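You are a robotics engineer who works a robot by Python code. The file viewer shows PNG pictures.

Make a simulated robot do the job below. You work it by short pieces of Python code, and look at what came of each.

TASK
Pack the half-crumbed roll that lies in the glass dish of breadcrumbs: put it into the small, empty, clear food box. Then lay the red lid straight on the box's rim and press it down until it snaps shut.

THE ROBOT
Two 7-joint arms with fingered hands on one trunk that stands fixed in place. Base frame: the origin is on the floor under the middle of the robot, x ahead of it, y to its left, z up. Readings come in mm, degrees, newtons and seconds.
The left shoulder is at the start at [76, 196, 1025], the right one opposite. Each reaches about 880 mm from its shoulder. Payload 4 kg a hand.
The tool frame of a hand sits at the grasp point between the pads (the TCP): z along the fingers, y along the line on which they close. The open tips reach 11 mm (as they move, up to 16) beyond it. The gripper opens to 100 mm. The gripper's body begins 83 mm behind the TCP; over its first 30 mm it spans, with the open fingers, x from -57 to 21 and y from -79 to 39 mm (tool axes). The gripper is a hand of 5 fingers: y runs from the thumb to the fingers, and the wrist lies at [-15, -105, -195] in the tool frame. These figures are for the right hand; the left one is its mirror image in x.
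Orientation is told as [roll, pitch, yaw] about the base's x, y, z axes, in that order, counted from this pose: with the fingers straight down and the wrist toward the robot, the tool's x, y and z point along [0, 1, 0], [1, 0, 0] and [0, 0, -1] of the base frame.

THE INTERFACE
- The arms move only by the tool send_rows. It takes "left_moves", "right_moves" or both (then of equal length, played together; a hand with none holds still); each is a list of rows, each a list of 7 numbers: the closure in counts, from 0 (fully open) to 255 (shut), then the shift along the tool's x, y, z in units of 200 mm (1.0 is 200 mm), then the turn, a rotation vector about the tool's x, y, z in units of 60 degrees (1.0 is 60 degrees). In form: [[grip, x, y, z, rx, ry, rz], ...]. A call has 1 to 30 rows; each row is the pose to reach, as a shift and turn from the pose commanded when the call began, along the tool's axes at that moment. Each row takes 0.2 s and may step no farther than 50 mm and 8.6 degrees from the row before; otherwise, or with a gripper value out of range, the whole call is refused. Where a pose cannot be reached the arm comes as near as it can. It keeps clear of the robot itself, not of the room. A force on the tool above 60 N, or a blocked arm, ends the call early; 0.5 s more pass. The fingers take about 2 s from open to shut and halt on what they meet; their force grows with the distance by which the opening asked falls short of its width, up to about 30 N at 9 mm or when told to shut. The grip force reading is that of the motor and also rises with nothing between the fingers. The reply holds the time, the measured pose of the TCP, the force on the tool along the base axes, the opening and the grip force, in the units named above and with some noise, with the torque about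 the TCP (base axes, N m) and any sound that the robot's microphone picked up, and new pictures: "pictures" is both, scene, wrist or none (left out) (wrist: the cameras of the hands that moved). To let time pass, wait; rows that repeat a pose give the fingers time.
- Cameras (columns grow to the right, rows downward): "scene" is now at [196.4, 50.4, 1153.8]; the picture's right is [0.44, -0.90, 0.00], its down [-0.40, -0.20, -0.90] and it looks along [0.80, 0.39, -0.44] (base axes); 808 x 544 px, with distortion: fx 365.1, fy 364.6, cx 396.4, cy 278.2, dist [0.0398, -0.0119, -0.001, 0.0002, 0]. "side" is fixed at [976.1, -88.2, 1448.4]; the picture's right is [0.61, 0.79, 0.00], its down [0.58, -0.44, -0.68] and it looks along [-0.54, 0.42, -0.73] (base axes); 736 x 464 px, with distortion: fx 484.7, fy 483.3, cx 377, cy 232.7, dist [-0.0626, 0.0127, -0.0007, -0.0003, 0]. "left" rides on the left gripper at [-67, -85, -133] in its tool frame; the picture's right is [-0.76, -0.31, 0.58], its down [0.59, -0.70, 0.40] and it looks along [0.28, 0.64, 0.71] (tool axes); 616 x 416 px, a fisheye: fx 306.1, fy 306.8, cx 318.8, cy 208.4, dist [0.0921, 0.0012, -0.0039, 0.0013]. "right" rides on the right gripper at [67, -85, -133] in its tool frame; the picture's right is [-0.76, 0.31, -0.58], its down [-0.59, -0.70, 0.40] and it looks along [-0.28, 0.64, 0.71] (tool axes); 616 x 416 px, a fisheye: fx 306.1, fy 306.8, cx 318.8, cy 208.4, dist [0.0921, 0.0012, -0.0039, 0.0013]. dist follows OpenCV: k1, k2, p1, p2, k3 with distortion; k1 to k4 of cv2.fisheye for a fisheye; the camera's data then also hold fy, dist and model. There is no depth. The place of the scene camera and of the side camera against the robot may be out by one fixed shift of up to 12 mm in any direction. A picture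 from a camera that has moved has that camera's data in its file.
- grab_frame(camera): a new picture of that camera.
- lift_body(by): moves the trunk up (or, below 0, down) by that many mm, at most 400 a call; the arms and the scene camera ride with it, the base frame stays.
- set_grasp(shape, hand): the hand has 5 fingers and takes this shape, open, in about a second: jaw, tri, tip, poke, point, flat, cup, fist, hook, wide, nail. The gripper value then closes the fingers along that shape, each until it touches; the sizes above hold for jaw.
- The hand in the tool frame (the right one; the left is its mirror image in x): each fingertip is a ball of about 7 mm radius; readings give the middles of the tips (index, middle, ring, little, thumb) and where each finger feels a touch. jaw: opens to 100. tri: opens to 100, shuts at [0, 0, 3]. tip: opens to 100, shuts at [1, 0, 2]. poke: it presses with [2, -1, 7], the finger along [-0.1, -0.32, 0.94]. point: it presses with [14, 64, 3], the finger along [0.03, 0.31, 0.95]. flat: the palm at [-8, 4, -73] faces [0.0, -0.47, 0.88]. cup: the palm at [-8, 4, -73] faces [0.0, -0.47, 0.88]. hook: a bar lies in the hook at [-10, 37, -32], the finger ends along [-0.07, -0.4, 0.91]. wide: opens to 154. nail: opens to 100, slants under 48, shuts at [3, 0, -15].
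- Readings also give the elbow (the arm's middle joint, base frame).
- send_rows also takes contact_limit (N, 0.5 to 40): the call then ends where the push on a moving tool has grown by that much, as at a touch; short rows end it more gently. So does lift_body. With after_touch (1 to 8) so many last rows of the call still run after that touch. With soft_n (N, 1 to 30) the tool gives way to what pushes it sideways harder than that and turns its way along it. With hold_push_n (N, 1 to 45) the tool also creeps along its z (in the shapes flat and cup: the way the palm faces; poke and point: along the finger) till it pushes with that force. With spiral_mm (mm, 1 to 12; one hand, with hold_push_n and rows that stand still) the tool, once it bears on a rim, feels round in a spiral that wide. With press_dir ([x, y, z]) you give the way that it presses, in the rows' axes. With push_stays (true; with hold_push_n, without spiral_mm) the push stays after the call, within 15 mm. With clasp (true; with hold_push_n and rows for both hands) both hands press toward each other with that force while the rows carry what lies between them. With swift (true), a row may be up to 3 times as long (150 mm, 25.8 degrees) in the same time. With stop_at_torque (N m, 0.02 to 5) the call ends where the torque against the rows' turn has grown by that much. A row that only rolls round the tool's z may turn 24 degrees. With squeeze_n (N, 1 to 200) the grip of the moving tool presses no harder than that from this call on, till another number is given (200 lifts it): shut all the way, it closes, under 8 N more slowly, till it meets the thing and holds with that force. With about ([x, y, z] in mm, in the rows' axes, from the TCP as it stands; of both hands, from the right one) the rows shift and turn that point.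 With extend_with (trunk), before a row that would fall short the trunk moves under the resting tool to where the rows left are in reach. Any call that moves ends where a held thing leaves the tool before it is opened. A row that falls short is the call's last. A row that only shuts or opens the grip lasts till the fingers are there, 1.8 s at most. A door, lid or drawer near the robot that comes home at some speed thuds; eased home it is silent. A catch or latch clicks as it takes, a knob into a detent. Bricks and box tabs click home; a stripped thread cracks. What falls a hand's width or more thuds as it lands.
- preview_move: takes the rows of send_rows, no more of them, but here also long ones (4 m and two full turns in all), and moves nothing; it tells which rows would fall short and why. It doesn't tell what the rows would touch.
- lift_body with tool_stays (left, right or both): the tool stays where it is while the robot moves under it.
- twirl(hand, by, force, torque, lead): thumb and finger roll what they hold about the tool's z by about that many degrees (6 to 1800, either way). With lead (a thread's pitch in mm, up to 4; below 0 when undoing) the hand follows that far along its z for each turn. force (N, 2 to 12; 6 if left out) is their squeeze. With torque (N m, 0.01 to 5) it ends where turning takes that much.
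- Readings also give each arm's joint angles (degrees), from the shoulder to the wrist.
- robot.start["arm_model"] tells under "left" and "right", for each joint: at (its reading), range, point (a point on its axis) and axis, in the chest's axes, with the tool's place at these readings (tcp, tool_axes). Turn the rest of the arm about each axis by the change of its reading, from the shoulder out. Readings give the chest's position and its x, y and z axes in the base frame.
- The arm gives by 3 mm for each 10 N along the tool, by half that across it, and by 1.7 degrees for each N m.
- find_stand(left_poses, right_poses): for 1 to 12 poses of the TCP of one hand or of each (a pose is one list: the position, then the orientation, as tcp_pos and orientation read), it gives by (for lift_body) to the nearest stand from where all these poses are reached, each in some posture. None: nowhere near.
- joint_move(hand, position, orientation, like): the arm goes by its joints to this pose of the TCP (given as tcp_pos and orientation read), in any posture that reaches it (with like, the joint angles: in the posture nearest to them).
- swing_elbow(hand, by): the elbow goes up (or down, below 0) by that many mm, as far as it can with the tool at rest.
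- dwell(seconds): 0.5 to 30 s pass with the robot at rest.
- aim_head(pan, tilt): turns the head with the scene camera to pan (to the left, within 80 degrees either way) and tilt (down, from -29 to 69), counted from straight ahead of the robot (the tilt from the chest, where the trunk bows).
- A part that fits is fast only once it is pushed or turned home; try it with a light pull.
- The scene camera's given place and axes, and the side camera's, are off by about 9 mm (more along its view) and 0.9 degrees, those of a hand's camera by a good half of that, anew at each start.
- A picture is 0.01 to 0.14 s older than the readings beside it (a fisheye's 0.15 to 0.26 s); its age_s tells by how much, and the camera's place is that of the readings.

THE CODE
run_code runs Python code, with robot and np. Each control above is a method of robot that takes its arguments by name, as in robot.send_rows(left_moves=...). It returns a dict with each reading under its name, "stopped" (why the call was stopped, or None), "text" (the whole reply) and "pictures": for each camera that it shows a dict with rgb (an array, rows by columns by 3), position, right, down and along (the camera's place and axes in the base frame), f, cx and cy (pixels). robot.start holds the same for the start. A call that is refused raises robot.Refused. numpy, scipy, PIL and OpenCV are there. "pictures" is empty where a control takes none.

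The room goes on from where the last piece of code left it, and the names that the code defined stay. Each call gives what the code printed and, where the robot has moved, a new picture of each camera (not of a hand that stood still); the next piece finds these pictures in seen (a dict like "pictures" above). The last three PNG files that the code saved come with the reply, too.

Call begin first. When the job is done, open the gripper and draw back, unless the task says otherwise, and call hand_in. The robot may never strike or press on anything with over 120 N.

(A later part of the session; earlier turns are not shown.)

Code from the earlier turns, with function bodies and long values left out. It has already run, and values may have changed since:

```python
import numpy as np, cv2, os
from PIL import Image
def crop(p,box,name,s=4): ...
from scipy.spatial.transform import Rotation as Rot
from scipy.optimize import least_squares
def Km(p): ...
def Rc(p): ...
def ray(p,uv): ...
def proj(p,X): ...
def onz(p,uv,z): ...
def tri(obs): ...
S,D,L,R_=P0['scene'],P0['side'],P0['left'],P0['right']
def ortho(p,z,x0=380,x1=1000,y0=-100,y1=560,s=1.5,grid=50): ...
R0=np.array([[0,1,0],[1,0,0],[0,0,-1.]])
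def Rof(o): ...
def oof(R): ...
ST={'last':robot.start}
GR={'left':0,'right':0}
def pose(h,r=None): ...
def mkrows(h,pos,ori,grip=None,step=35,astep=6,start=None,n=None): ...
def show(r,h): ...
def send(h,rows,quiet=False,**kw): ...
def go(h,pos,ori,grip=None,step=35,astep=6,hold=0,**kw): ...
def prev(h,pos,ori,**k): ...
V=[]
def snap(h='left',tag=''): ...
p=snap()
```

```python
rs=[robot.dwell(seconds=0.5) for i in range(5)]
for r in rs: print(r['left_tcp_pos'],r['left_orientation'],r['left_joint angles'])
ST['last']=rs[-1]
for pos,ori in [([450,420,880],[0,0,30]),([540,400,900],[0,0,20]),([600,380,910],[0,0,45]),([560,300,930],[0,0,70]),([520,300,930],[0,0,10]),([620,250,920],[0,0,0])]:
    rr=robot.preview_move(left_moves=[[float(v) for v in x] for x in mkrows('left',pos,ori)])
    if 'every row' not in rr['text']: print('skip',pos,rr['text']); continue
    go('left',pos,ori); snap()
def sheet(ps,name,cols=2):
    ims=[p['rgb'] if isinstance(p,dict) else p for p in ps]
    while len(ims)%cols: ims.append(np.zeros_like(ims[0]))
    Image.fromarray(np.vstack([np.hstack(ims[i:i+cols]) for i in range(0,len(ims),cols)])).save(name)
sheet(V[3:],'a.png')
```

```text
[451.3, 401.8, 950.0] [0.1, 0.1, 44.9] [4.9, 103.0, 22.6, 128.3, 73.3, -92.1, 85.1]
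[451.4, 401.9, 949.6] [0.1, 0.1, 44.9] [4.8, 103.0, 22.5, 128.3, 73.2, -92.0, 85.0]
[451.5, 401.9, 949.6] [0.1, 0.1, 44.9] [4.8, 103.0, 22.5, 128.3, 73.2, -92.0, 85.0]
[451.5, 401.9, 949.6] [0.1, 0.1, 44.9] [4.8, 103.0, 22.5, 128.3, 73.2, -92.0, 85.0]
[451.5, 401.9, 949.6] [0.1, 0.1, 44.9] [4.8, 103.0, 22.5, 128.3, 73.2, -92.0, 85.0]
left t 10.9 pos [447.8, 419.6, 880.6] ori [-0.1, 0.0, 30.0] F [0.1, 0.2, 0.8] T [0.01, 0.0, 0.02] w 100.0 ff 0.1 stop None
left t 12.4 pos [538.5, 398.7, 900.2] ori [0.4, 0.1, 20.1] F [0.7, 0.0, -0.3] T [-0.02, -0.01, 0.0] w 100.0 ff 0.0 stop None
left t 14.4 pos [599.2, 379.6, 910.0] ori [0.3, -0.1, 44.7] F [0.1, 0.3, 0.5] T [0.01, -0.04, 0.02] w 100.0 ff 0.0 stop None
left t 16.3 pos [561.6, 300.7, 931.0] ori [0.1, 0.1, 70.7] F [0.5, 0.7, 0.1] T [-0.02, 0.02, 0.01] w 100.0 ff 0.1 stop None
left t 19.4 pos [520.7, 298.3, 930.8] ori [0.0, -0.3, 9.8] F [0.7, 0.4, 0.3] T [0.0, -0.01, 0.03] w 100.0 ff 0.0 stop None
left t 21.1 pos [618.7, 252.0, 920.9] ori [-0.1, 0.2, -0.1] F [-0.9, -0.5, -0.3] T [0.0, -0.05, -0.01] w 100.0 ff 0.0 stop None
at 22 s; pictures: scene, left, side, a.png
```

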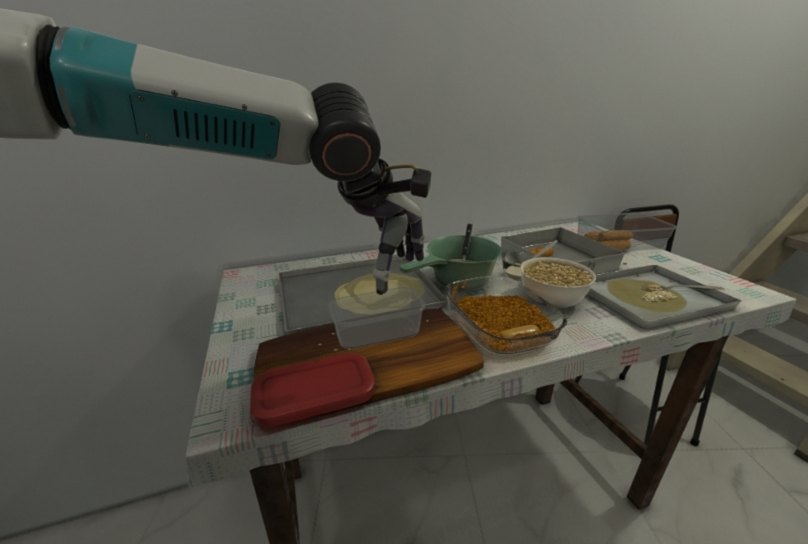

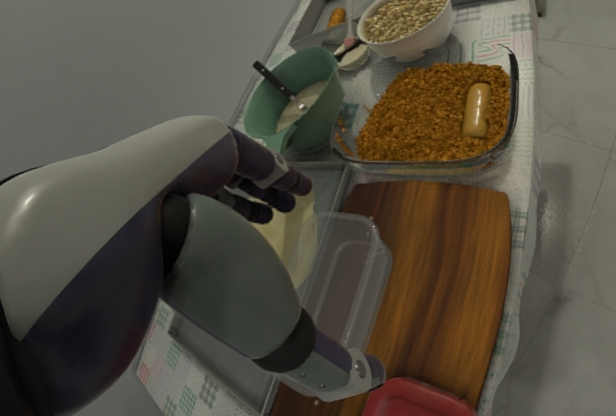

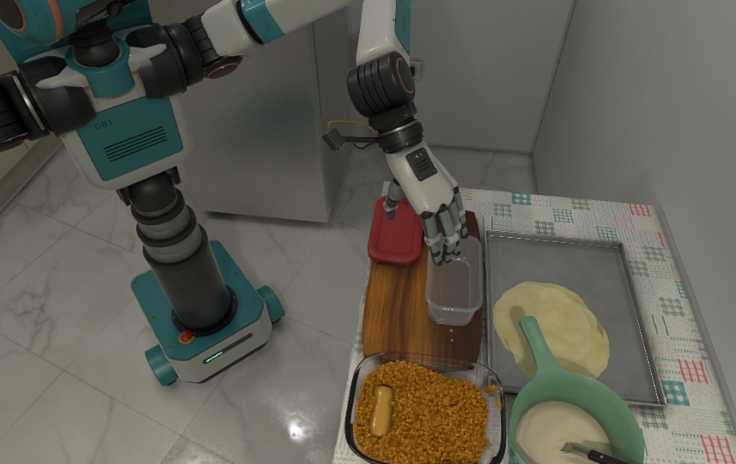

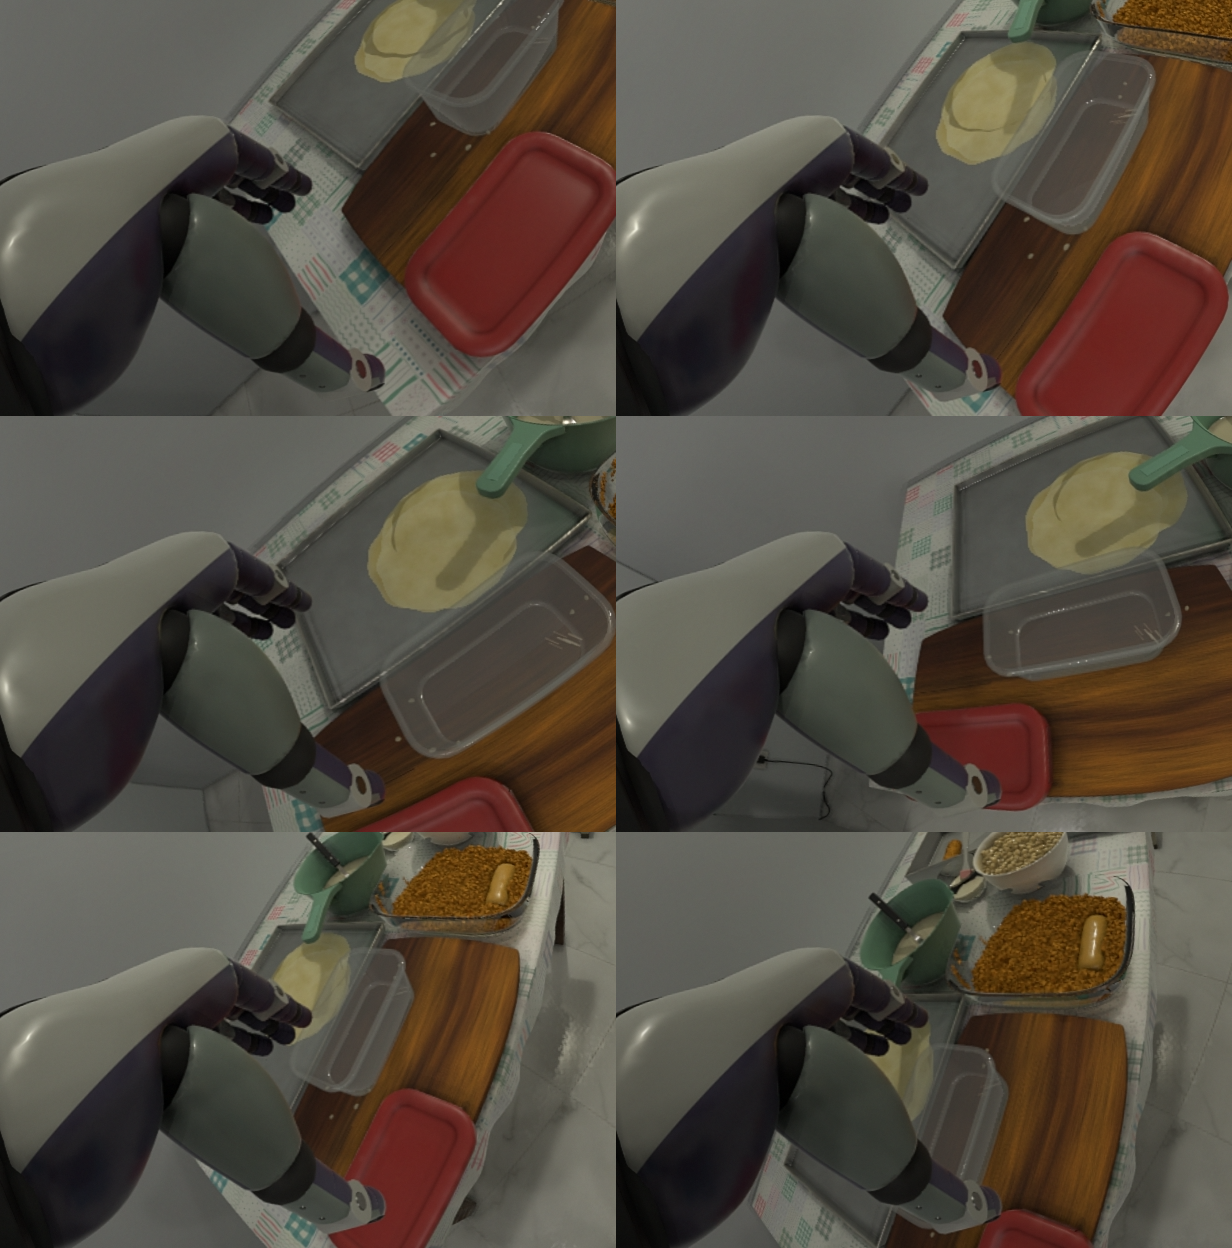

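```python
handmask=np.full((416,616),255,np.uint8)
cv2.fillPoly(handmask,[np.array([(0,165),(110,135),(200,105),(240,115),(322,175),(318,200),(272,240),(320,315),(392,350),(392,395),(330,412),(150,330),(90,416),(0,416)])],0)
sift=cv2.SIFT_create(contrastThreshold=0.008,edgeThreshold=8)
X0,X1,Y0,Y1,SS=350,1050,-100,700,1.5
def feats(p,z=768,mask=None):
    xs=np.arange(X1,X0,-1/SS); ys=np.arange(Y1,Y0,-1/SS)
    XX,YY=np.meshgrid(xs,ys,indexing='ij')
    uv=proj(p,np.c_[XX.ravel(),YY.ravel(),np.full(XX.size,z)]).astype(np.float32)
    mx,my=uv[:,0].reshape(XX.shape),uv[:,1].reshape(XX.shape)
    im=cv2.remap(p['rgb'],mx,my,cv2.INTER_CUBIC)
    m=np.full(p['rgb'].shape[:2],255,np.uint8) if mask is None else mask
    m=cv2.remap(m,mx,my,cv2.INTER_NEAREST); m[(XX+YY)<740]=0
    m=cv2.erode(m,np.ones((15,15),np.uint8))
    g=cv2.cvtColor(im,cv2.COLOR_RGB2GRAY)
    return dict(g=g,m=m,mx=mx,my=my,z=z)
def lkmatch(fa,fb,win=15,sr=30):
    ga=cv2.GaussianBlur(fa['g'].astype(np.float32),(0,0),1.2); gb=cv2.GaussianBlur(fb['g'].astype(np.float32),(0,0),1.2)
    out=[]
    for k,(x,y) in fa['pts']:
        x=int(x);y=int(y)
        if min(x,y)<win+sr or x>=ga.shape[1]-win-sr or y>=ga.shape[0]-win-sr: continue
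        if not fb['m'][y,x]: continue
        T=ga[y-win:y+win+1,x-win:x+win+1]; I=gb[y-win-sr:y+win+sr+1,x-win-sr:x+win+sr+1]
        c=cv2.matchTemplate(I,T,cv2.TM_CCOEFF_NORMED); _,mv,_,(j,i)=cv2.minMaxLoc(c)
        if mv<0.85 or min(i,j)==0 or max(i,j)==2*sr: continue
        c2=c.copy(); c2[max(0,i-5):i+6,max(0,j-5):j+6]=-1
        if c2.max()>mv-0.08: continue
        dx=0.5*(c[i,j-1]-c[i,j+1])/(c[i,j-1]-2*c[i,j]+c[i,j+1]); dy=0.5*(c[i-1,j]-c[i+1,j])/(c[i-1,j]-2*c[i,j]+c[i+1,j])
        xb,yb=x+j+dx-sr,y+i+dy-sr
        if not fb['m'][int(yb),int(xb)]: continue
        out.append((k,(xb,yb)))
    return out
def topx(p,f,xy): return proj(p,[X1-xy[1]/SS,Y1-xy[0]/SS,f['z']])
views=[dict(p,cam='left') for p in V]+[dict(D,cam='side'),dict(S,cam='scene')]
def buildtracks(views,refs):
    F=[feats(p,mask=handmask if p['cam']=='left' else (handmask[:,::-1].copy() if p['cam']=='right' else None)) for p in views]
    tracks=[]
    for a in refs:
        pts=cv2.goodFeaturesToTrack(cv2.GaussianBlur(F[a]['g'],(0,0),1.2),250,0.005,14,mask=F[a]['m'],blockSize=9).reshape(-1,2)
        F[a]['pts']=list(enumerate(pts)); T={k:{a:topx(views[a],F[a],q)} for k,q in enumerate(pts)}
        for b in range(len(views)):
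            if b==a: continue
            for k,q in lkmatch(F[a],F[b]): T[k][b]=topx(views[b],F[b],q)
        tracks+=[t for t in T.values() if len(t)>=3]
    return tracks
tracks=buildtracks(views,[1,2,4,6,7,8])
print(len(tracks),[sum(b in t for t in tracks) for b in range(len(views))])
```

```text
359 [217, 287, 196, 97, 144, 83, 90, 151, 124, 132, 109]
at 22 s; pictures: none, as the robot has not moved
```

```python
from scipy.sparse import lil_matrix
CAL={c:np.zeros(6) for c in ['left','right','side','scene']}
def corr(p,e=None,ev=None):
    e=CAL[p['cam']] if e is None else e
    if ev is not None: e=e+ev
    R=Rc(p); q=dict(p); q['position']=np.array(p['position'])+R.T@e[:3]
    R2=Rot.from_rotvec(e[3:],degrees=True).as_matrix()@R
    q['right'],q['down'],q['along']=R2; return q
def fproj(p,X):
    return np.atleast_2d(proj(p,X))
def BA(views,tracks,cams=('left','side','scene'),sv=(0.4,0.08)):
    nv=len(views); nc=len(cams)
    Xs=np.array([tri([(corr(views[b]),uv) for b,uv in t.items()])[0] for t in tracks])
    ob=[(np.array([i for i,t in enumerate(tracks) if b in t],int),np.array([t[b] for t in tracks if b in t]).reshape(-1,2)) for b in range(nv)]
    x0=np.r_[np.concatenate([CAL[c] for c in cams]),np.zeros(6*nv),Xs.ravel()]
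    o1=6*nc;o2=o1+6*nv
    sig=np.r_[np.concatenate([[3,3,4,.4,.4,.4] if c in('left','right') else [9,9,12,.7,.7,.7] for c in cams]),np.tile([sv[0]]*3+[sv[1]]*3,nv)]
    def res(x):
        X=x[o2:].reshape(-1,3); out=[]
        for b,(ii,uv) in enumerate(ob):
            if len(ii)==0: continue
            c=cams.index(views[b]['cam']); q=corr(views[b],x[6*c:6*c+6],x[o1+6*b:o1+6*b+6])
            out.append((fproj(q,X[ii])-uv).ravel()/0.4)
        return np.r_[np.concatenate(out),x[:o2]/sig]
    m=len(res(x0)); Sp=lil_matrix((m,len(x0)),dtype=int); r=0
    for b,(ii,uv) in enumerate(ob):
        c=cams.index(views[b]['cam'])
        for i in ii:
            Sp[r:r+2,6*c:6*c+6]=1; Sp[r:r+2,o1+6*b:o1+6*b+6]=1; Sp[r:r+2,o2+3*i:o2+3*i+3]=1; r+=2
    for k in range(o2): Sp[r+k,k]=1
    from scipy.optimize._numdiff import approx_derivative, group_columns
    import scipy.sparse as sp, scipy.sparse.linalg as sla
    Sp=Sp.tocsr(); grp=group_columns(Sp); x=x0.copy()
    for it in range(25):
        f=res(x); J=approx_derivative(res,x,method='2-point',abs_step=1e-4,sparsity=(Sp,grp))
        w=np.ones(m); e=np.hypot(f[0:r:2],f[1:r:2]); w[:r]=np.repeat(1/(1+(e/(2 if it>3 else 10))**2),2)
        A=(J.T@sp.diags(w)@J).tocsc()+1e-4*sp.eye(len(x)); dx=sla.spsolve(A.tocsc(),-J.T@(w*f)); x+=dx
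    f=res(x); e=np.hypot(f[0:r:2],f[1:r:2])*0.4
    print('median px',np.median(e),'90%',np.percentile(e,90))
    Ci=sla.splu(A.tocsc()); E=np.zeros((len(x),o1)); E[:o1]=np.eye(o1); C=Ci.solve(E)[:o1]
    with np.printoptions(precision=2):
        for k,c in enumerate(cams): print(c,x[6*k:6*k+6],'+-',np.sqrt(np.diag(C))[6*k:6*k+6]); CAL[c]=x[6*k:6*k+6].copy()
        print(x[o1:o2].reshape(-1,6))
    return x[o2:].reshape(-1,3),x[o1:o2].reshape(-1,6)
XB,EV=BA(views,tracks)
print(np.histogram(XB[:,2],bins=np.arange(730,810,2)))
```

```text
median px 0.10002685383525334 90% 0.3077118743626715
left [-3.67  0.25  6.36  0.47  0.18  0.16] +- [1.58 1.15 1.94 0.08 0.08 0.09]
side [-8.55 -8.01 -1.93  0.3  -0.42  0.16] +- [2.03 2.72 2.73 0.14 0.15 0.13]
scene [  5.19   8.21 -19.89   0.16   0.54  -0.58] +- [1.42 2.69 1.7  0.13 0.13 0.14]
[[-0.43 -0.41 -0.38 -0.05 -0.08 -0.01]
 [ 0.22  0.14  0.6   0.03  0.01 -0.02]
 [ 0.87 -0.35  1.99  0.11 -0.08  0.03]
 [ 0.15  0.66 -0.74 -0.04 -0.02 -0.06]
 [ 0.12  0.23  0.03  0.06  0.08  0.04]
 [-0.42  0.17 -0.08  0.05  0.06 -0.  ]
 [-0.24 -0.06 -0.78 -0.08  0.02  0.12]
 [-0.37 -0.13 -0.9  -0.01  0.01 -0.  ]
 [ 0.02 -0.24  0.33 -0.06  0.   -0.08]
 [-0.02 -0.02 -0.    0.   -0.01  0.  ]
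 [ 0.01  0.02 -0.02  0.    0.01 -0.01]]
(array([  0,   0,   0,   0,   0,   0,   0,   0,   0,   1,   0,   3,  53, 120,   6,   2,   2,   2,   4,   5,  11,  26,   7,   3,   3,   7,  21,  43,  22,   6,
         2,   2,   0,   2,   0,   0,   0,   0,   0]), array([730, 732, 734, 736, 738, 740, 742, 744, 746, 748, 750, 752, 754, 756, 758, 760, 762, 764, 766, 768, 770, 772, 774, 776, 778, 780, 782, 784, 786, 788,
       790, 792, 794, 796, 798, 800, 802, 804, 806, 808]))
at 22 s; pictures: none, as the robot has not moved
```

```python
CV=[corr(p,None,EV[i]) for i,p in enumerate(views)]
# table frame: u along heading -45 (to the right), v along heading +45 (away)
U=np.array([1,-1,0])/2**.5; W=np.array([1,1,0])/2**.5
def uv2(u,v,z): return U*u+W*v+np.array([0,0,z])
def touv(X): X=np.array(X); return np.array([X@U,X@W,X[...,2]]).T
def orthoT(p,z,u0,u1,v0,v1,s=3,grid=20,gain=1.5):
    us=np.arange(u0,u1,1/s); vs=np.arange(v1,v0,-1/s)
    VV,UU=np.meshgrid(vs,us,indexing='ij')
    X=UU.reshape(-1,1)*U+VV.reshape(-1,1)*W+np.array([0,0,z])
    uv=proj(p,X).astype(np.float32)
    im=cv2.remap(p['rgb'],uv[:,0].reshape(UU.shape),uv[:,1].reshape(UU.shape),cv2.INTER_CUBIC)
    im=np.ascontiguousarray(np.clip(im*gain,0,255).astype(np.uint8))
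    if grid:
        for v in range(int(np.ceil(v0/grid)*grid),int(v1),grid):
            r=int((v1-v)*s); cv2.putText(im,str(v),(2,r+4),0,0.35,(0,255,255),1)
            for u in range(int(np.ceil(u0/grid)*grid),int(u1),grid):
                c=int((u-u0)*s); cv2.drawMarker(im,(c,r),(0,255,255),0,3,1)
        for u in range(int(np.ceil(u0/grid)*grid),int(u1),grid):
            c=int((u-u0)*s); cv2.putText(im,str(u),(c-10,10),0,0.35,(0,255,255),1)
    return im
print(touv([[493,326,785],[660,310,830],[751,85,788]]))
sheet([orthoT(CV[i],832,140,360,610,760) for i in [2,4,5,6,7,9]],'a.png')
sheet([orthoT(CV[i],784,10,230,505,655) for i in [1,2,3,4,10,9]],'b.png')
sheet([orthoT(CV[i],788,380,600,510,660) for i in [1,7,8,9]],'c.png')
```

```text
[[118.1 579.1 785. ]
 [247.5 685.9 830. ]
 [470.9 591.1 788. ]]
at 22 s; pictures: a.png, b.png, c.png
```

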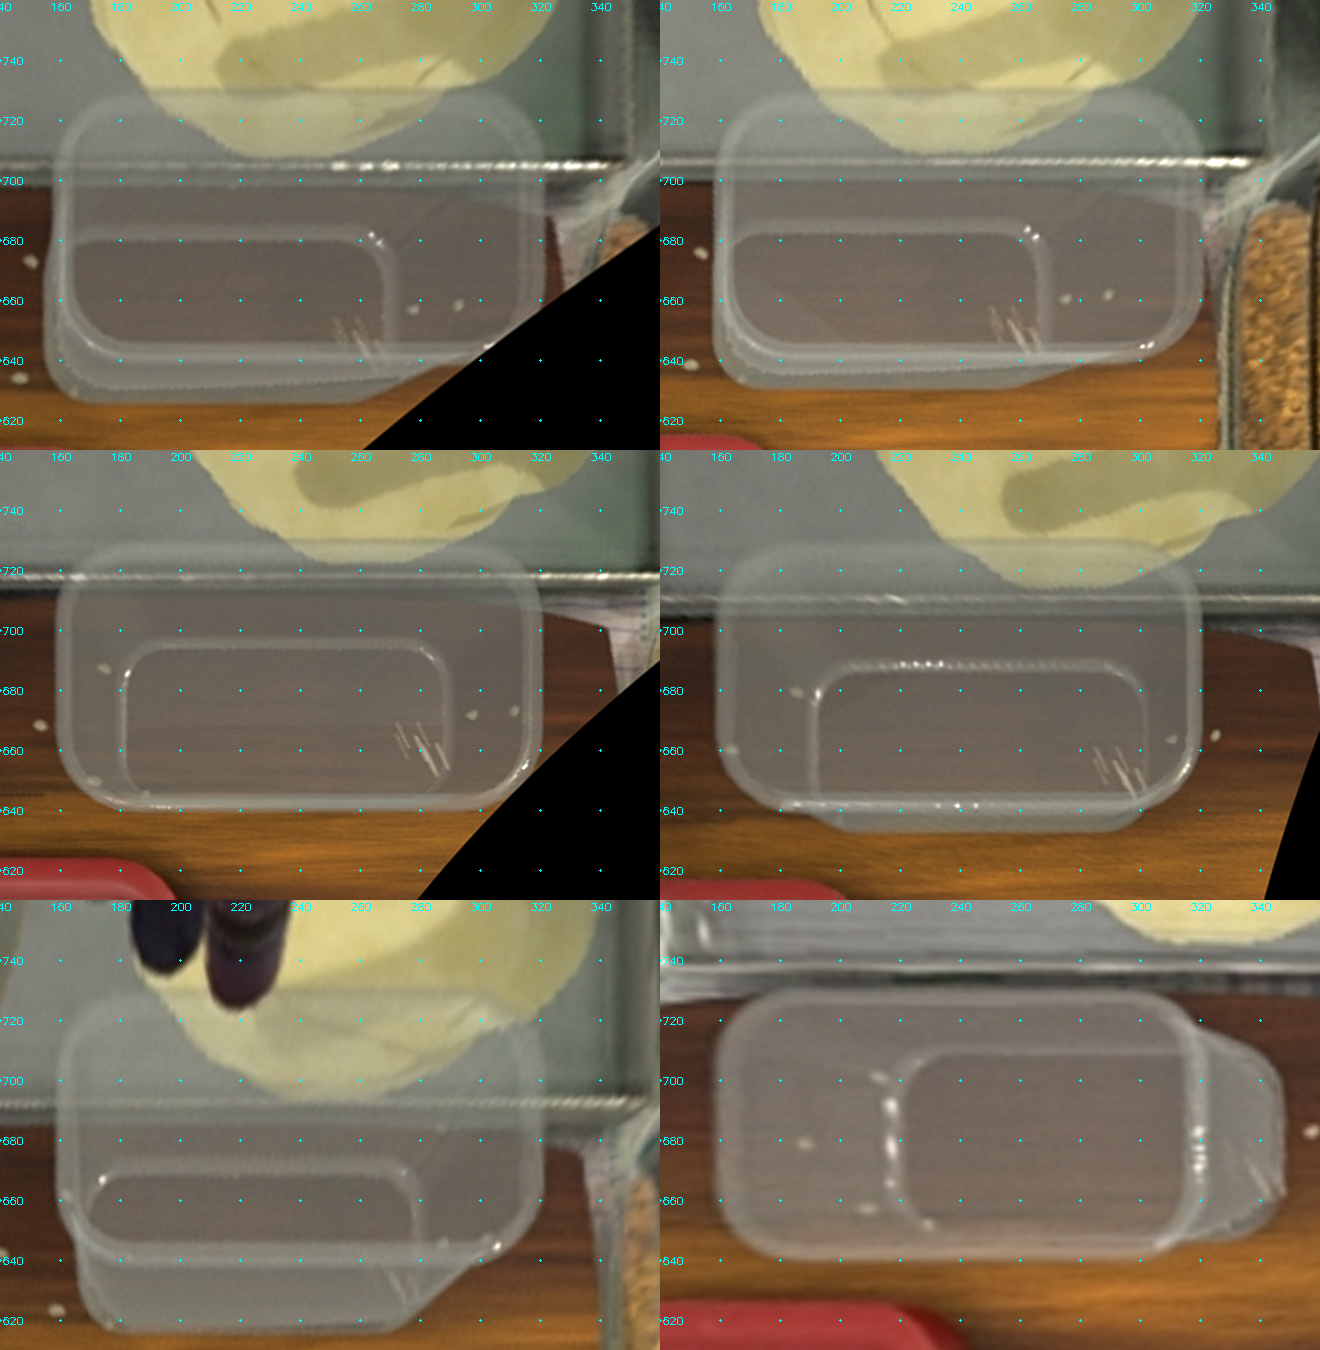

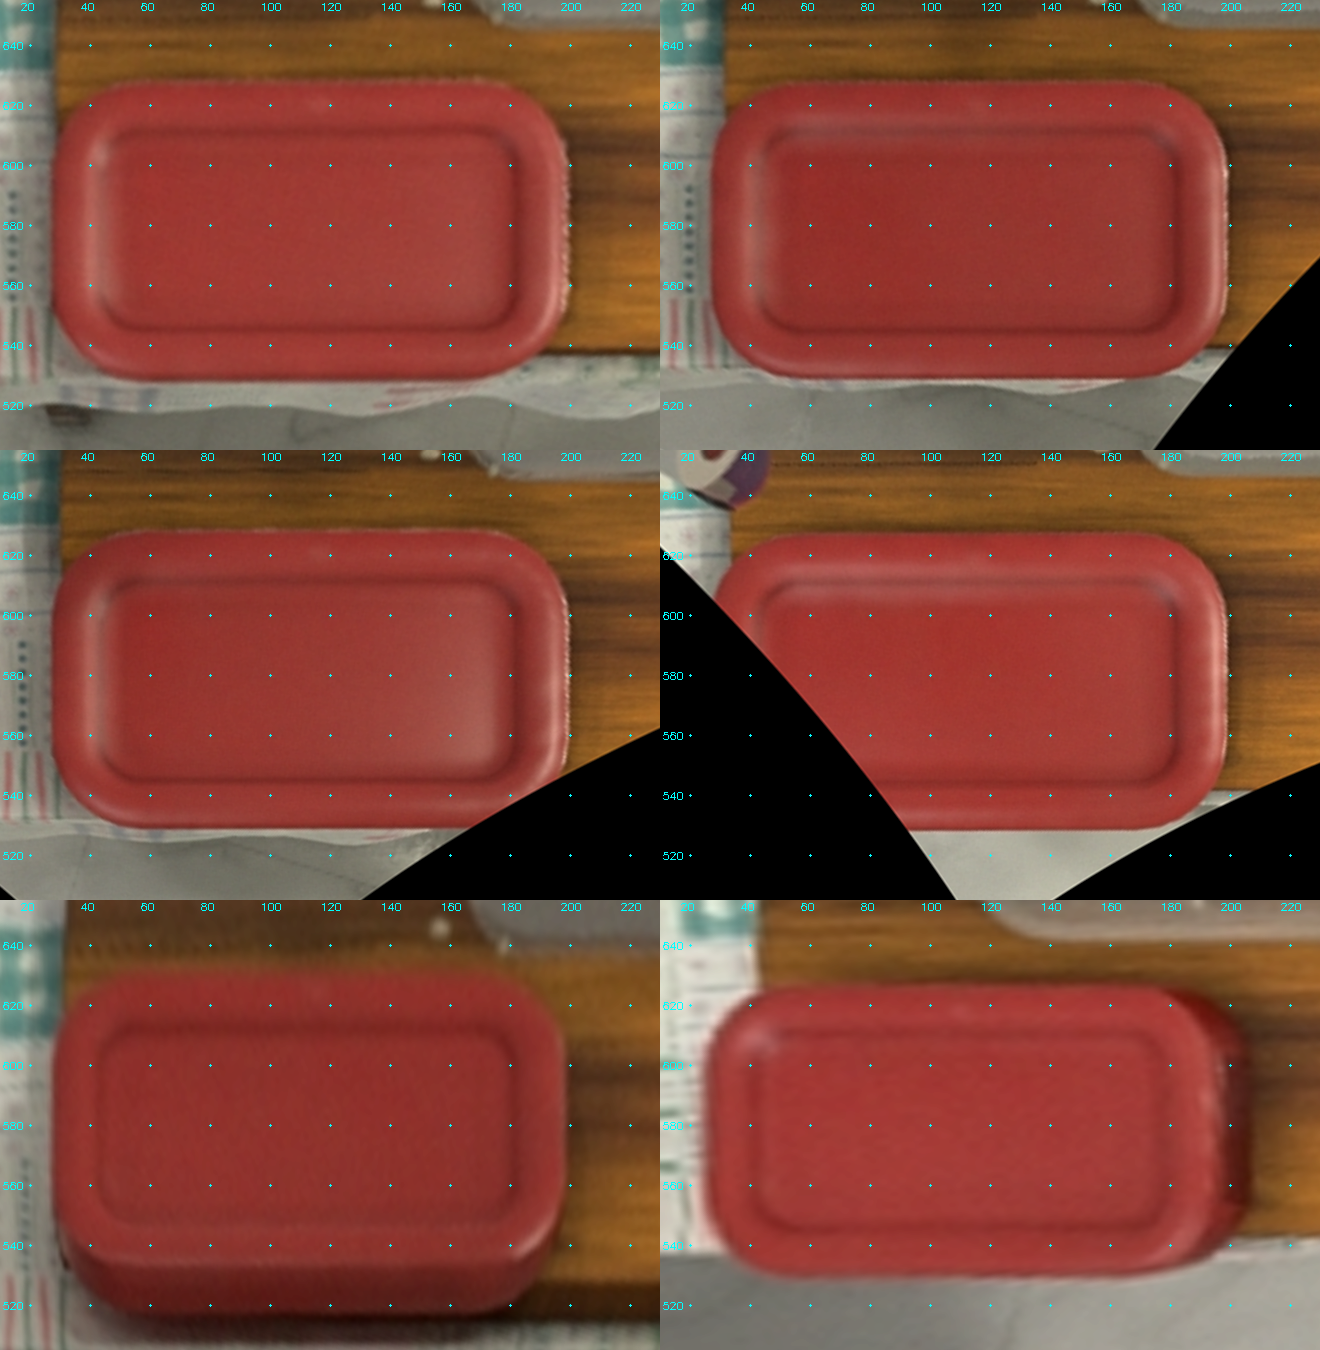

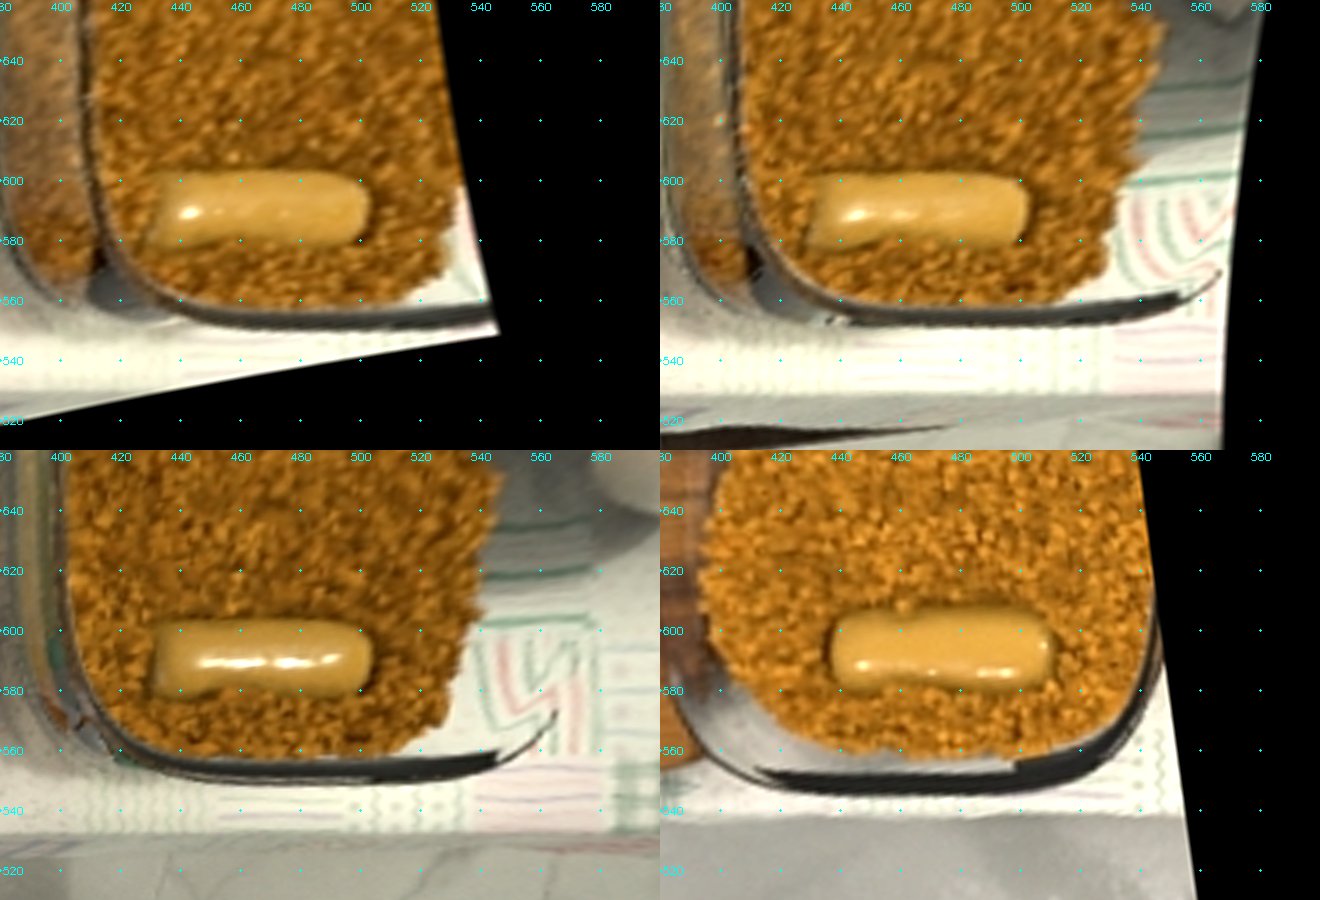

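```python
go('left',[560,280,980],[0,0,40])
r=robot.lift_body(by=-200,tool_stays='left'); ST['last']=r; print(r['text'])
```

```text
left t 23.4 pos [559.1, 281.7, 979.6] ori [-0.1, -0.2, 40.2] F [0.2, -0.1, 0.7] T [0.03, -0.02, 0.02] w 100.0 ff 0.1 stop None
clock: 26.9
left_tcp_pos: [558.3, 281.0, 980.8]
left_orientation: [-0.1, -0.2, 40.1]
left_force: [-0.9, -0.1, 0.1]
left_ft_torque: [-0.05, -0.03, 0.01]
left_gripper_width: 100.0
left_finger_force: 0.1
left_shape: jaw
left_fingertips: [[-5.9, 55.2, -0.4], [10.8, 56.7, 4.2], [27.8, 58.0, -1.1], [43.1, 52.9, -20.8], [0.4, -58.4, 2.5]]
left_joint angles: [6.9, 134.3, 57.9, 98.3, 100.2, -101.6, 76.4]
left_elbow: [245.6, 422.2, 1058.5]
right_tcp_pos: [445.9, -250.8, 884.1]
right_orientation: [0.0, -0.2, 0.1]
right_force: [0.3, -0.1, -0.1]
right_ft_torque: [0.01, -0.04, -0.02]
right_gripper_width: 100.1
right_finger_force: 0.0
right_shape: jaw
right_fingertips: [[5.7, 54.6, 0.0], [-10.9, 57.4, 3.8], [-27.6, 56.9, -0.4], [-43.4, 52.7, -20.5], [0.3, -58.3, 3.2]]
right_joint angles: [127.2, 66.8, -41.4, 131.2, -81.2, 114.8, -118.0]
right_elbow: [293.9, -504.4, 872.4]
trunk travel left (down, up): [-25.0, 722.0]
chest position: [130.8, -0.2, 829.9]
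chest axes: [[0.8996, 0.0, -0.4367], [0.0, 1.0, 0.0], [0.4367, 0.0, 0.8996]]
head pan, tilt: [26.1, 26.3]
at 27 s; pictures: scene, right, left, side
```

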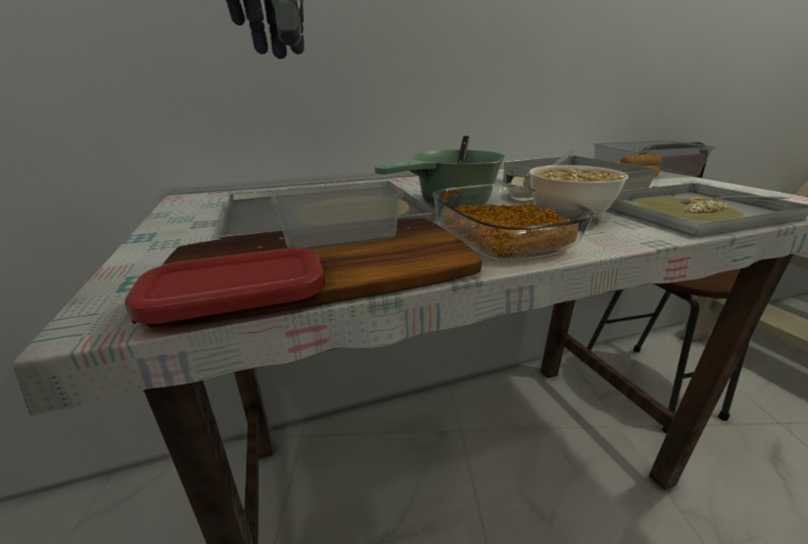

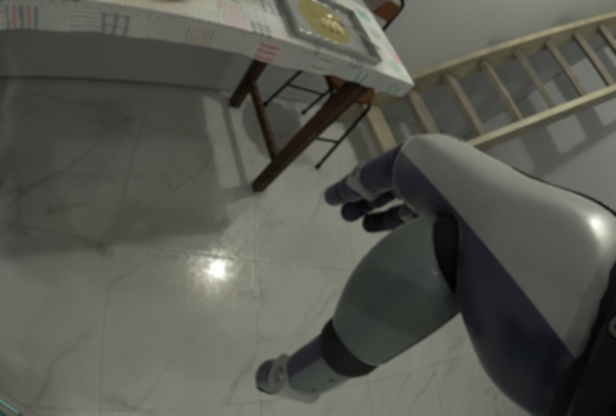

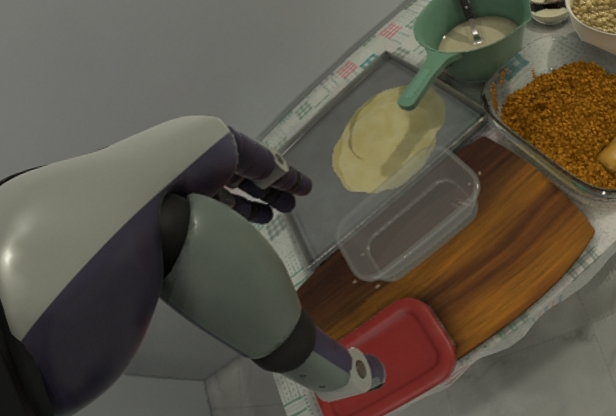

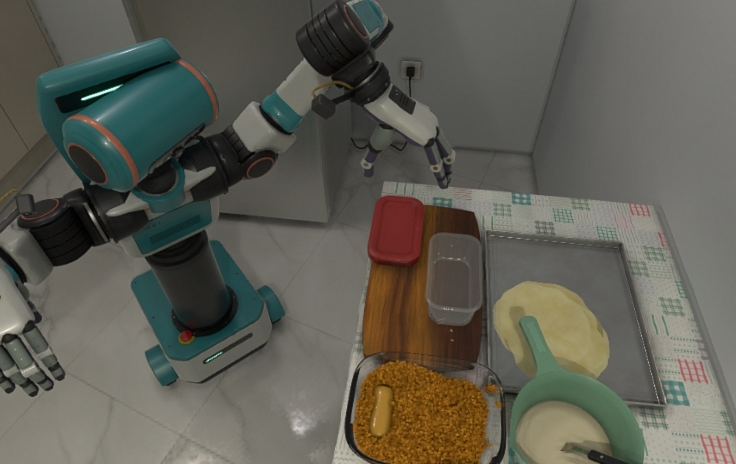

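```python
prev('left',uv2(470,592,900),[0,0,45]); prev('left',uv2(470,592,785),[0,0,45])
def trygo(h,pos,ori,**k):
    rr=robot.preview_move(**{h+'_moves':[[float(v) for v in x] for x in mkrows(h,pos,ori)]})
    if 'every row' not in rr['text']: print('skip',pos,rr['text']); return None
    return go(h,pos,ori,**k)
n0=len(V)
def tilt(yaw,about_u=0,about_v=0):
    return Rot.from_rotvec(U*about_u+W*about_v,degrees=True).as_matrix()@Rof([0,0,yaw])
for pos,ori in [(uv2(260,600,930),tilt(45,20,0)),(uv2(300,620,930),tilt(45,0,-20)),(uv2(400,610,900),tilt(35)),(uv2(470,592,880),tilt(45))]:
    if trygo('left',pos,ori): snap()
sheet(V[n0:],'a.png')
r=robot.set_grasp(shape='tri',hand='left'); ST['last']=r; print(r['left_fingertips'],r['left_joint angles'])
```

```text
left hand would fall short: row 5, 6, 7, 8, 9 (row 5: joint 2, 6 at its end (1 is at the shoulder); short by 19.0 mm and 0.0 degrees; another posture of the arm reaches the last pose; with extend_with the robot looks for a place from which the rows are in reach)
left fingertips at the last pose, as now bent (base frame): [[794.0, 121.0, 898.0], [784.0, 134.0, 894.0], [772.0, 147.0, 898.0], [758.0, 154.0, 919.0], [710.0, 45.0, 895.0]]
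left hand would fall short: row 6, 7, 8, 9, 10 (row 6: joint 2 at its end (1 is at the shoulder); short by 3.0 mm and 0.0 degrees; another posture of the arm reaches the last pose; with extend_with the robot looks for a place from which the rows are in reach)
left fingertips at the last pose, as now bent (base frame): [[794.0, 121.0, 783.0], [784.0, 134.0, 779.0], [772.0, 147.0, 783.0], [758.0, 154.0, 804.0], [710.0, 45.0, 780.0]]
left t 28.2 pos [608.2, 240.4, 928.2] ori [0.0, -20.0, 44.8] F [0.0, -0.4, 0.3] T [0.01, 0.02, 0.05] w 100.0 ff 0.0 stop None
left t 30.1 pos [651.7, 226.0, 930.2] ori [-20.0, -0.2, 45.0] F [0.7, -0.1, -0.3] T [-0.02, -0.01, -0.02] w 100.0 ff 0.1 stop None
skip [714.2 148.5 900. ] left hand would fall short: row 4 (row 4: joint 2 at its end (1 is at the shoulder); short by 27.0 mm and 6.0 degrees; another posture of the arm reaches the last pose; with extend_with the robot looks for a place from which the rows are in reach)
left fingertips at the last pose, as now bent (base frame): [[762.0, 176.0, 900.0], [754.0, 191.0, 896.0], [745.0, 205.0, 900.0], [733.0, 215.0, 921.0], [667.0, 116.0, 897.0]]
skip [750.9  86.3 880. ] left hand would fall short: row 3, 4, 5, 6 (row 3: joint 2 at its end (1 is at the shoulder); short by 7.0 mm and 1.0 degrees; another posture of the arm reaches the last pose; with extend_with the robot looks for a place from which the rows are in reach)
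left fingertips at the last pose, as now bent (base frame): [[794.0, 122.0, 881.0], [783.0, 135.0, 877.0], [772.0, 148.0, 880.0], [758.0, 155.0, 901.0], [710.0, 46.0, 878.0]]
[[-9.4, 55.5, -0.2], [9.0, 56.8, 3.9], [24.1, -15.4, -34.9], [35.3, -13.2, -40.3], [0.4, -58.4, 2.5]] [-3.7, 135.2, 59.1, 100.4, 93.3, -82.8, 98.4]
at 31 s; pictures: scene, left, side, a.png
```

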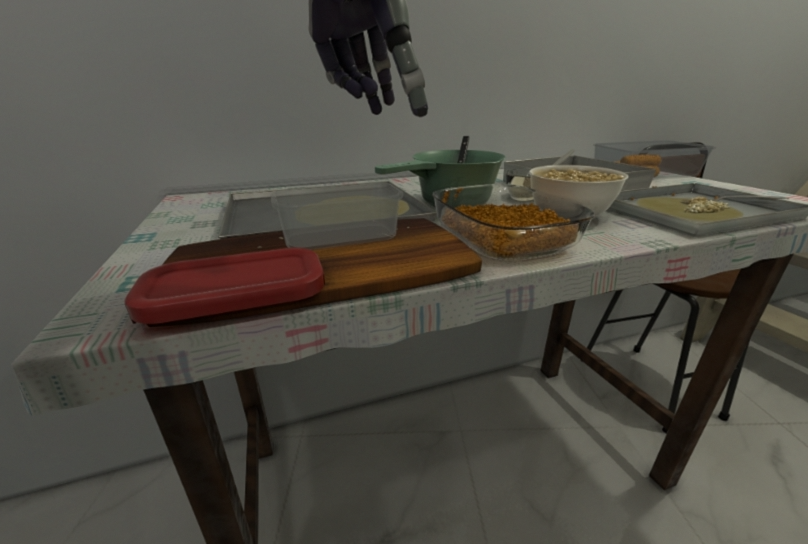

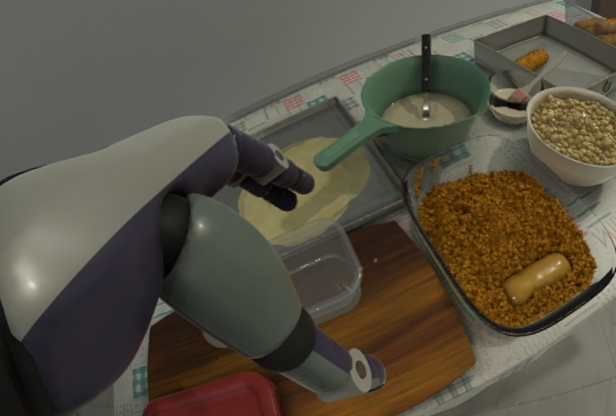

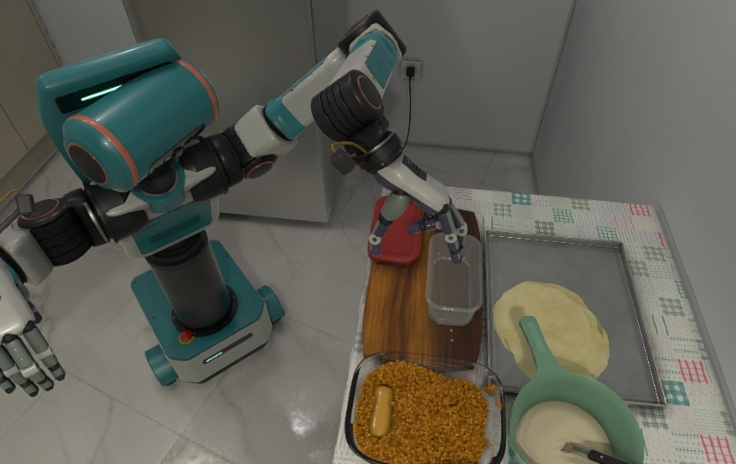

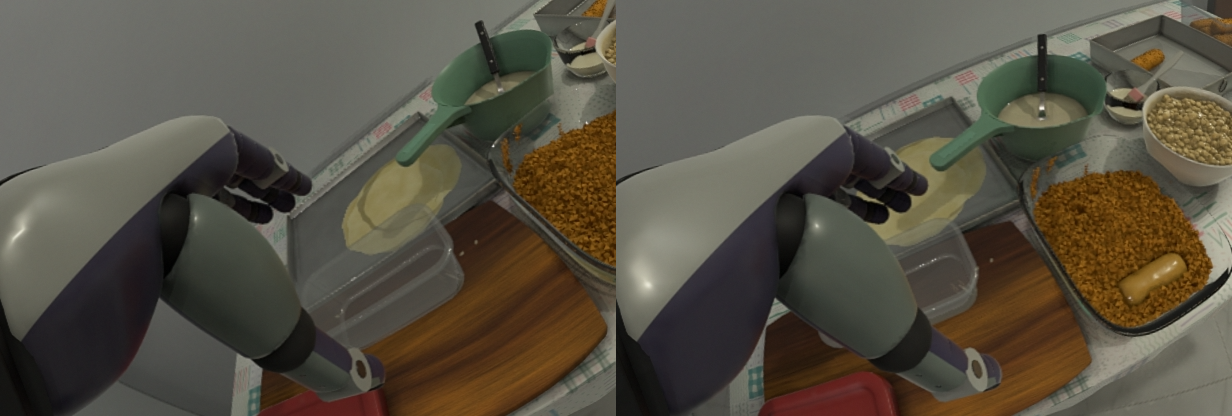

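```python
AM=robot.start['arm_model']
def fk(h,q,r=None,full=False):
    r=r or ST['last']; m=AM[h]; C=np.array(r['chest axes']).T; c=np.array(r['chest position'])
    R=np.eye(3); t=np.zeros(3); pts=[]
    for i in range(7):
        a=np.array(m['axis'][i]); a=a/np.linalg.norm(a); p=np.array(m['point'][i])
        pts.append(c+C@(R@p+t))
        Ri=Rot.from_rotvec(a*np.radians(q[i]-m['at'][i])).as_matrix()
        t=t+R@(p-Ri@p); R=R@Ri
    P=c+C@(R@np.array(m['tcp'])+t); Rt=C@R@np.array(m['tool_axes']).T
    return (P,Rt,np.array(pts)) if full else (P,Rt)
P,Rt=fk('left',ST['last']['left_joint angles']); print(P,oof(Rt),ST['last']['left_tcp_pos'],ST['last']['left_orientation'])
def ik(h,pos,Rt,q0,r=None,w=0.02):
    rg=np.array(AM[h]['range']); mid=rg.mean(1); hw=(rg[:,1]-rg[:,0])/2
    def f(q):
        P,R=fk(h,q,r); return np.r_[P-pos,3*Rot.from_matrix(R@Rt.T).as_rotvec(degrees=True),w*50*((q-mid)/hw)**3]
    s=least_squares(f,np.clip(q0,rg[:,0]+1,rg[:,1]-1),bounds=(rg[:,0],rg[:,1]),max_nfev=60)
    return s.x,np.linalg.norm(s.fun[:6]),np.minimum(s.x-rg[:,0],rg[:,1]-s.x).min()
rng=np.random.default_rng(0); rg=np.array(AM['left']['range'])
for nm,pos in [('roll',uv2(470,592,785)),('roll up',uv2(470,592,880)),('box',uv2(240,685,790)),('lid',uv2(113,578,785))]:
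    sols=[]
    for k in range(14):
        q,e,mg=ik('left',pos,Rof([0,0,45]),rng.uniform(rg[:,0],rg[:,1]))
        if e<2 and not any(np.abs(q-s).max()<15 for s in sols):
            sols.append(q); print(nm,q,round(e,1),round(mg),'elbow',fk('left',q,full=True)[2][3])
```

```text
[649.7 224.6 928.9] [-19.7  -0.2  45. ] [651.5, 226.1, 930.5] [-19.7, -0.1, 45.1]
roll [ 139.9   16.3 -101.    72.3   76.1  -98.3   95.5] 0.0 17 elbow [459.6 263.  949.6]
roll [ 142.1   15.8 -104.8   72.2 -100.7   96.   -84. ] 0.0 19 elbow [455.5 260.4 960.2]
roll [  96.7  -23.     2.    72.3  -48.1 -115.    32. ] 1.4 0 elbow [457.1  62.2 742.4]
roll up [ 146.8   11.6  -98.9   59.6   79.5 -102.7   85.1] 0.0 12 elbow [444.7 234.8 989.5]
roll up [ 148.7   11.2 -102.8   59.6  -97.   100.7  -94.6] 0.0 14 elbow [440.  232.9 997.8]
box [-19.8 127.3  59.8 103.7  79.1 -90.2  88.9] 0.0 20 elbow [323.2 452.3 966.9]
box [ 139.3   56.3  -92.3  103.7   68.9 -103.2   85.1] 0.0 12 elbow [347.2 463.8 902.7]
box [ 141.5   56.2  -95.2  103.7 -110.   102.   -94.4] 0.0 13 elbow [344.8 463.5 909.1]
box [-12.  131.   48.4 103.7 -96.3  83.7 -90.1] 0.0 16 elbow [313.1 439.7 996.7]
lid [ 27.5 121.8  20.2 134.9  90.  -84.7  97.1] 0.0 9 elbow [ 172.   481.6 1008.6]
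lid [ 142.7   75.9  -83.9  134.9   79.3 -115.    94.2] 0.0 0 elbow [247.9 520.9 872. ]
lid [ 142.8   75.9  -83.9  134.9 -100.7  115.   -85.8] 0.0 0 elbow [248.  520.9 872.1]
lid [ 15.  111.5  37.4 134.9  85.9 -97.1  96.6] 0.1 9 elbow [199.4 507.9 953.9]
at 31 s; pictures: none, as the robot has not moved
```

```python
qc=np.array(ST['last']['left_joint angles'])
for pos,ori in [([560,330,980],[0,0,45]),([650,226,980],[0,0,45]),([600,250,1000],[-10,0,45])]:
    qa,e1,m1=ik('left',np.array(pos,float),Rof(ori),qc); qb,e2,m2=ik('left',np.array(pos,float),Rof(ori),np.array([140,50,-95,100,75,-100,90.]))
    print(pos,qa,round(e1,1),round(m1),qb,round(e2,1),round(m2))
    for s in np.linspace(0,1,7):
        P,Rt,pts=fk('left',qa+(qb-qa)*s,full=True); print('   ',P,oof(Rt),'elbow',pts[3],'wrist',pts[5])
print('wall/table back', touv(onz(CV[9],(660,207),756)), touv(onz(CV[9],(385,182),756)))
```

```text
[560, 330, 980] [ 13.9 134.4  45.5  95.6 101.3 -97.9  73.1] 0.0 13 [ 170.    54.2  -99.1   96.1   86.  -115.    74.1] 5.2 0
    [560. 330. 980.] [-0. -0. 45.] elbow [ 222.9  425.4 1063.6] wrist [ 475.   266.3 1175. ]
    [481.1 475.5 975.4] [-10.7   5.4  61.6] elbow [ 131.1  483.8 1005.9] wrist [ 394.9  423.1 1173.2]
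    [447.9 537.1 906.1] [-18.5  17.2  65.4] elbow [105.7 522.9 916.5] wrist [ 358.9  526.1 1109.2]
    [481.3 516.2 846.8] [-23.   25.8  58.1] elbow [148.4 538.7 847.8] wrist [ 394.9  547.7 1048.9]
    [538.1 445.1 845.4] [-21.8  25.6  47.4] elbow [225.  530.7 840. ] wrist [ 461.5  489.5 1049. ]
    [570.9 370.1 896.5] [-13.1  16.3  41.8] elbow [284.2 501.5 899.3] wrist [ 495.5  381.7 1105. ]
    [562.6 330.2 978.3] [-1.  -0.2 44.1] elbow [284.4 456.3 997.4] wrist [ 473.8  269.9 1172.7]
[650, 226, 980] [ -13.9  147.    74.3   78.6   89.7 -107.4   78.7] 0.0 0 [ 160.2   34.   -95.9   78.6   83.3 -112.8   78.4] 0.0 2
    [650. 226. 980.] [-0. -0. 45.] elbow [ 349.5  357.8 1045.9] wrist [ 565.   162.4 1175. ]
    [ 543.6  471.1 1033.9] [-11.    1.   72.7] elbow [ 212.4  451.8 1039.2] wrist [ 463.7  389.4 1224.2]
    [453.6 608.8 939.6] [-17.5  18.5  85.1] elbow [137.9 516.3 943.2] wrist [ 377.4  573.2 1145. ]
    [490.7 597.5 812.8] [-19.8  35.8  78.9] elbow [170.8 538.7 838.1] wrist [ 415.6  631.6 1019. ]
    [596.4 473.2 786.3] [-21.1  39.6  60.4] elbow [276.8 515.1 810.8] wrist [538.8 542.2 989.4]
    [659.1 322.4 861.7] [-13.5  26.4  46.8] elbow [367.3 451.8 889.5] wrist [ 607.1  355.2 1075.1]
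    [650. 226. 980.] [-0. -0. 45.] elbow [ 366.8  362.  1026.1] wrist [ 565.   162.3 1175. ]
[600, 250, 1000] [  3.5 138.9  59.7  91.2 100.7 -96.5  84.5] 0.0 8 [ 160.8   45.1  -86.5   91.2   84.1 -114.8   85.3] 0.0 0
    [ 600.  250. 1000.] [-10.  -0.  45.] elbow [ 267.8  401.1 1067.4] wrist [ 491.2  210.1 1189.4]
    [ 520.3  441.  1021.3] [-20.8   4.4  65.9] elbow [ 159.7  472.7 1022.3] wrist [ 406.9  391.7 1205.7]
    [471.  539.6 950. ] [-28.   18.4  72.8] elbow [119.5 520.7 927.9] wrist [ 356.8  525.  1139.9]
    [502.8 529.3 872.3] [-31.6  30.   66.2] elbow [160.7 538.7 845.5] wrist [ 392.7  564.9 1061.8]
    [570.9 439.9 861.4] [-31.   31.2  53.3] elbow [249.7 524.6 828.9] wrist [ 475.5  501.8 1052.1]
    [609.8 328.7 915.4] [-22.6  20.5  45. ] elbow [325.1 481.7 892.8] wrist [ 520.5  365.1 1115.4]
    [ 600.  250. 1000.] [-10.  -0.  45.] elbow [ 334.1  417.  1005.6] wrist [ 491.2  210.1 1189.4]
wall/table back [ -49.2 1127.4  756. ] [-45.8 538.  756. ]
at 31 s; pictures: none, as the robot has not moved
```

```python
trygo('left',[480,460,950],[-10,5,50])
qb,e2,m2=ik('left',np.array([540,400,940.]),Rof([-10,5,45]),np.array([140,50,-95,100,75,-100,90.])); print(qb,e2,m2,ST['last']['left_joint angles'])
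try:
    r=robot.joint_move(hand='left',position=[540,400,940],orientation=[-10,5,45],like=[float(v) for v in qb]); ST['last']=r; show(r,'left'); print(r['left_joint angles'],r['left_elbow'],r['chest position'])
except robot.Refused as e: print('refused',e)
```

```text
left t 33.9 pos [478.9, 460.7, 948.3] ori [-10.4, 5.1, 49.9] F [-0.5, 0.1, 0.0] T [0.0, 0.01, 0.01] w 100.0 ff 0.0 stop None
[ 158.2   70.   -83.8  101.    83.1 -115.    71.5] 0.01456823451419005 1.4210854715202004e-14 [20.9, 104.0, 53.8, 102.3, 88.2, -112.8, 67.5]
refused it found no way there; nothing moved
at 34 s; pictures: scene, left, side
```

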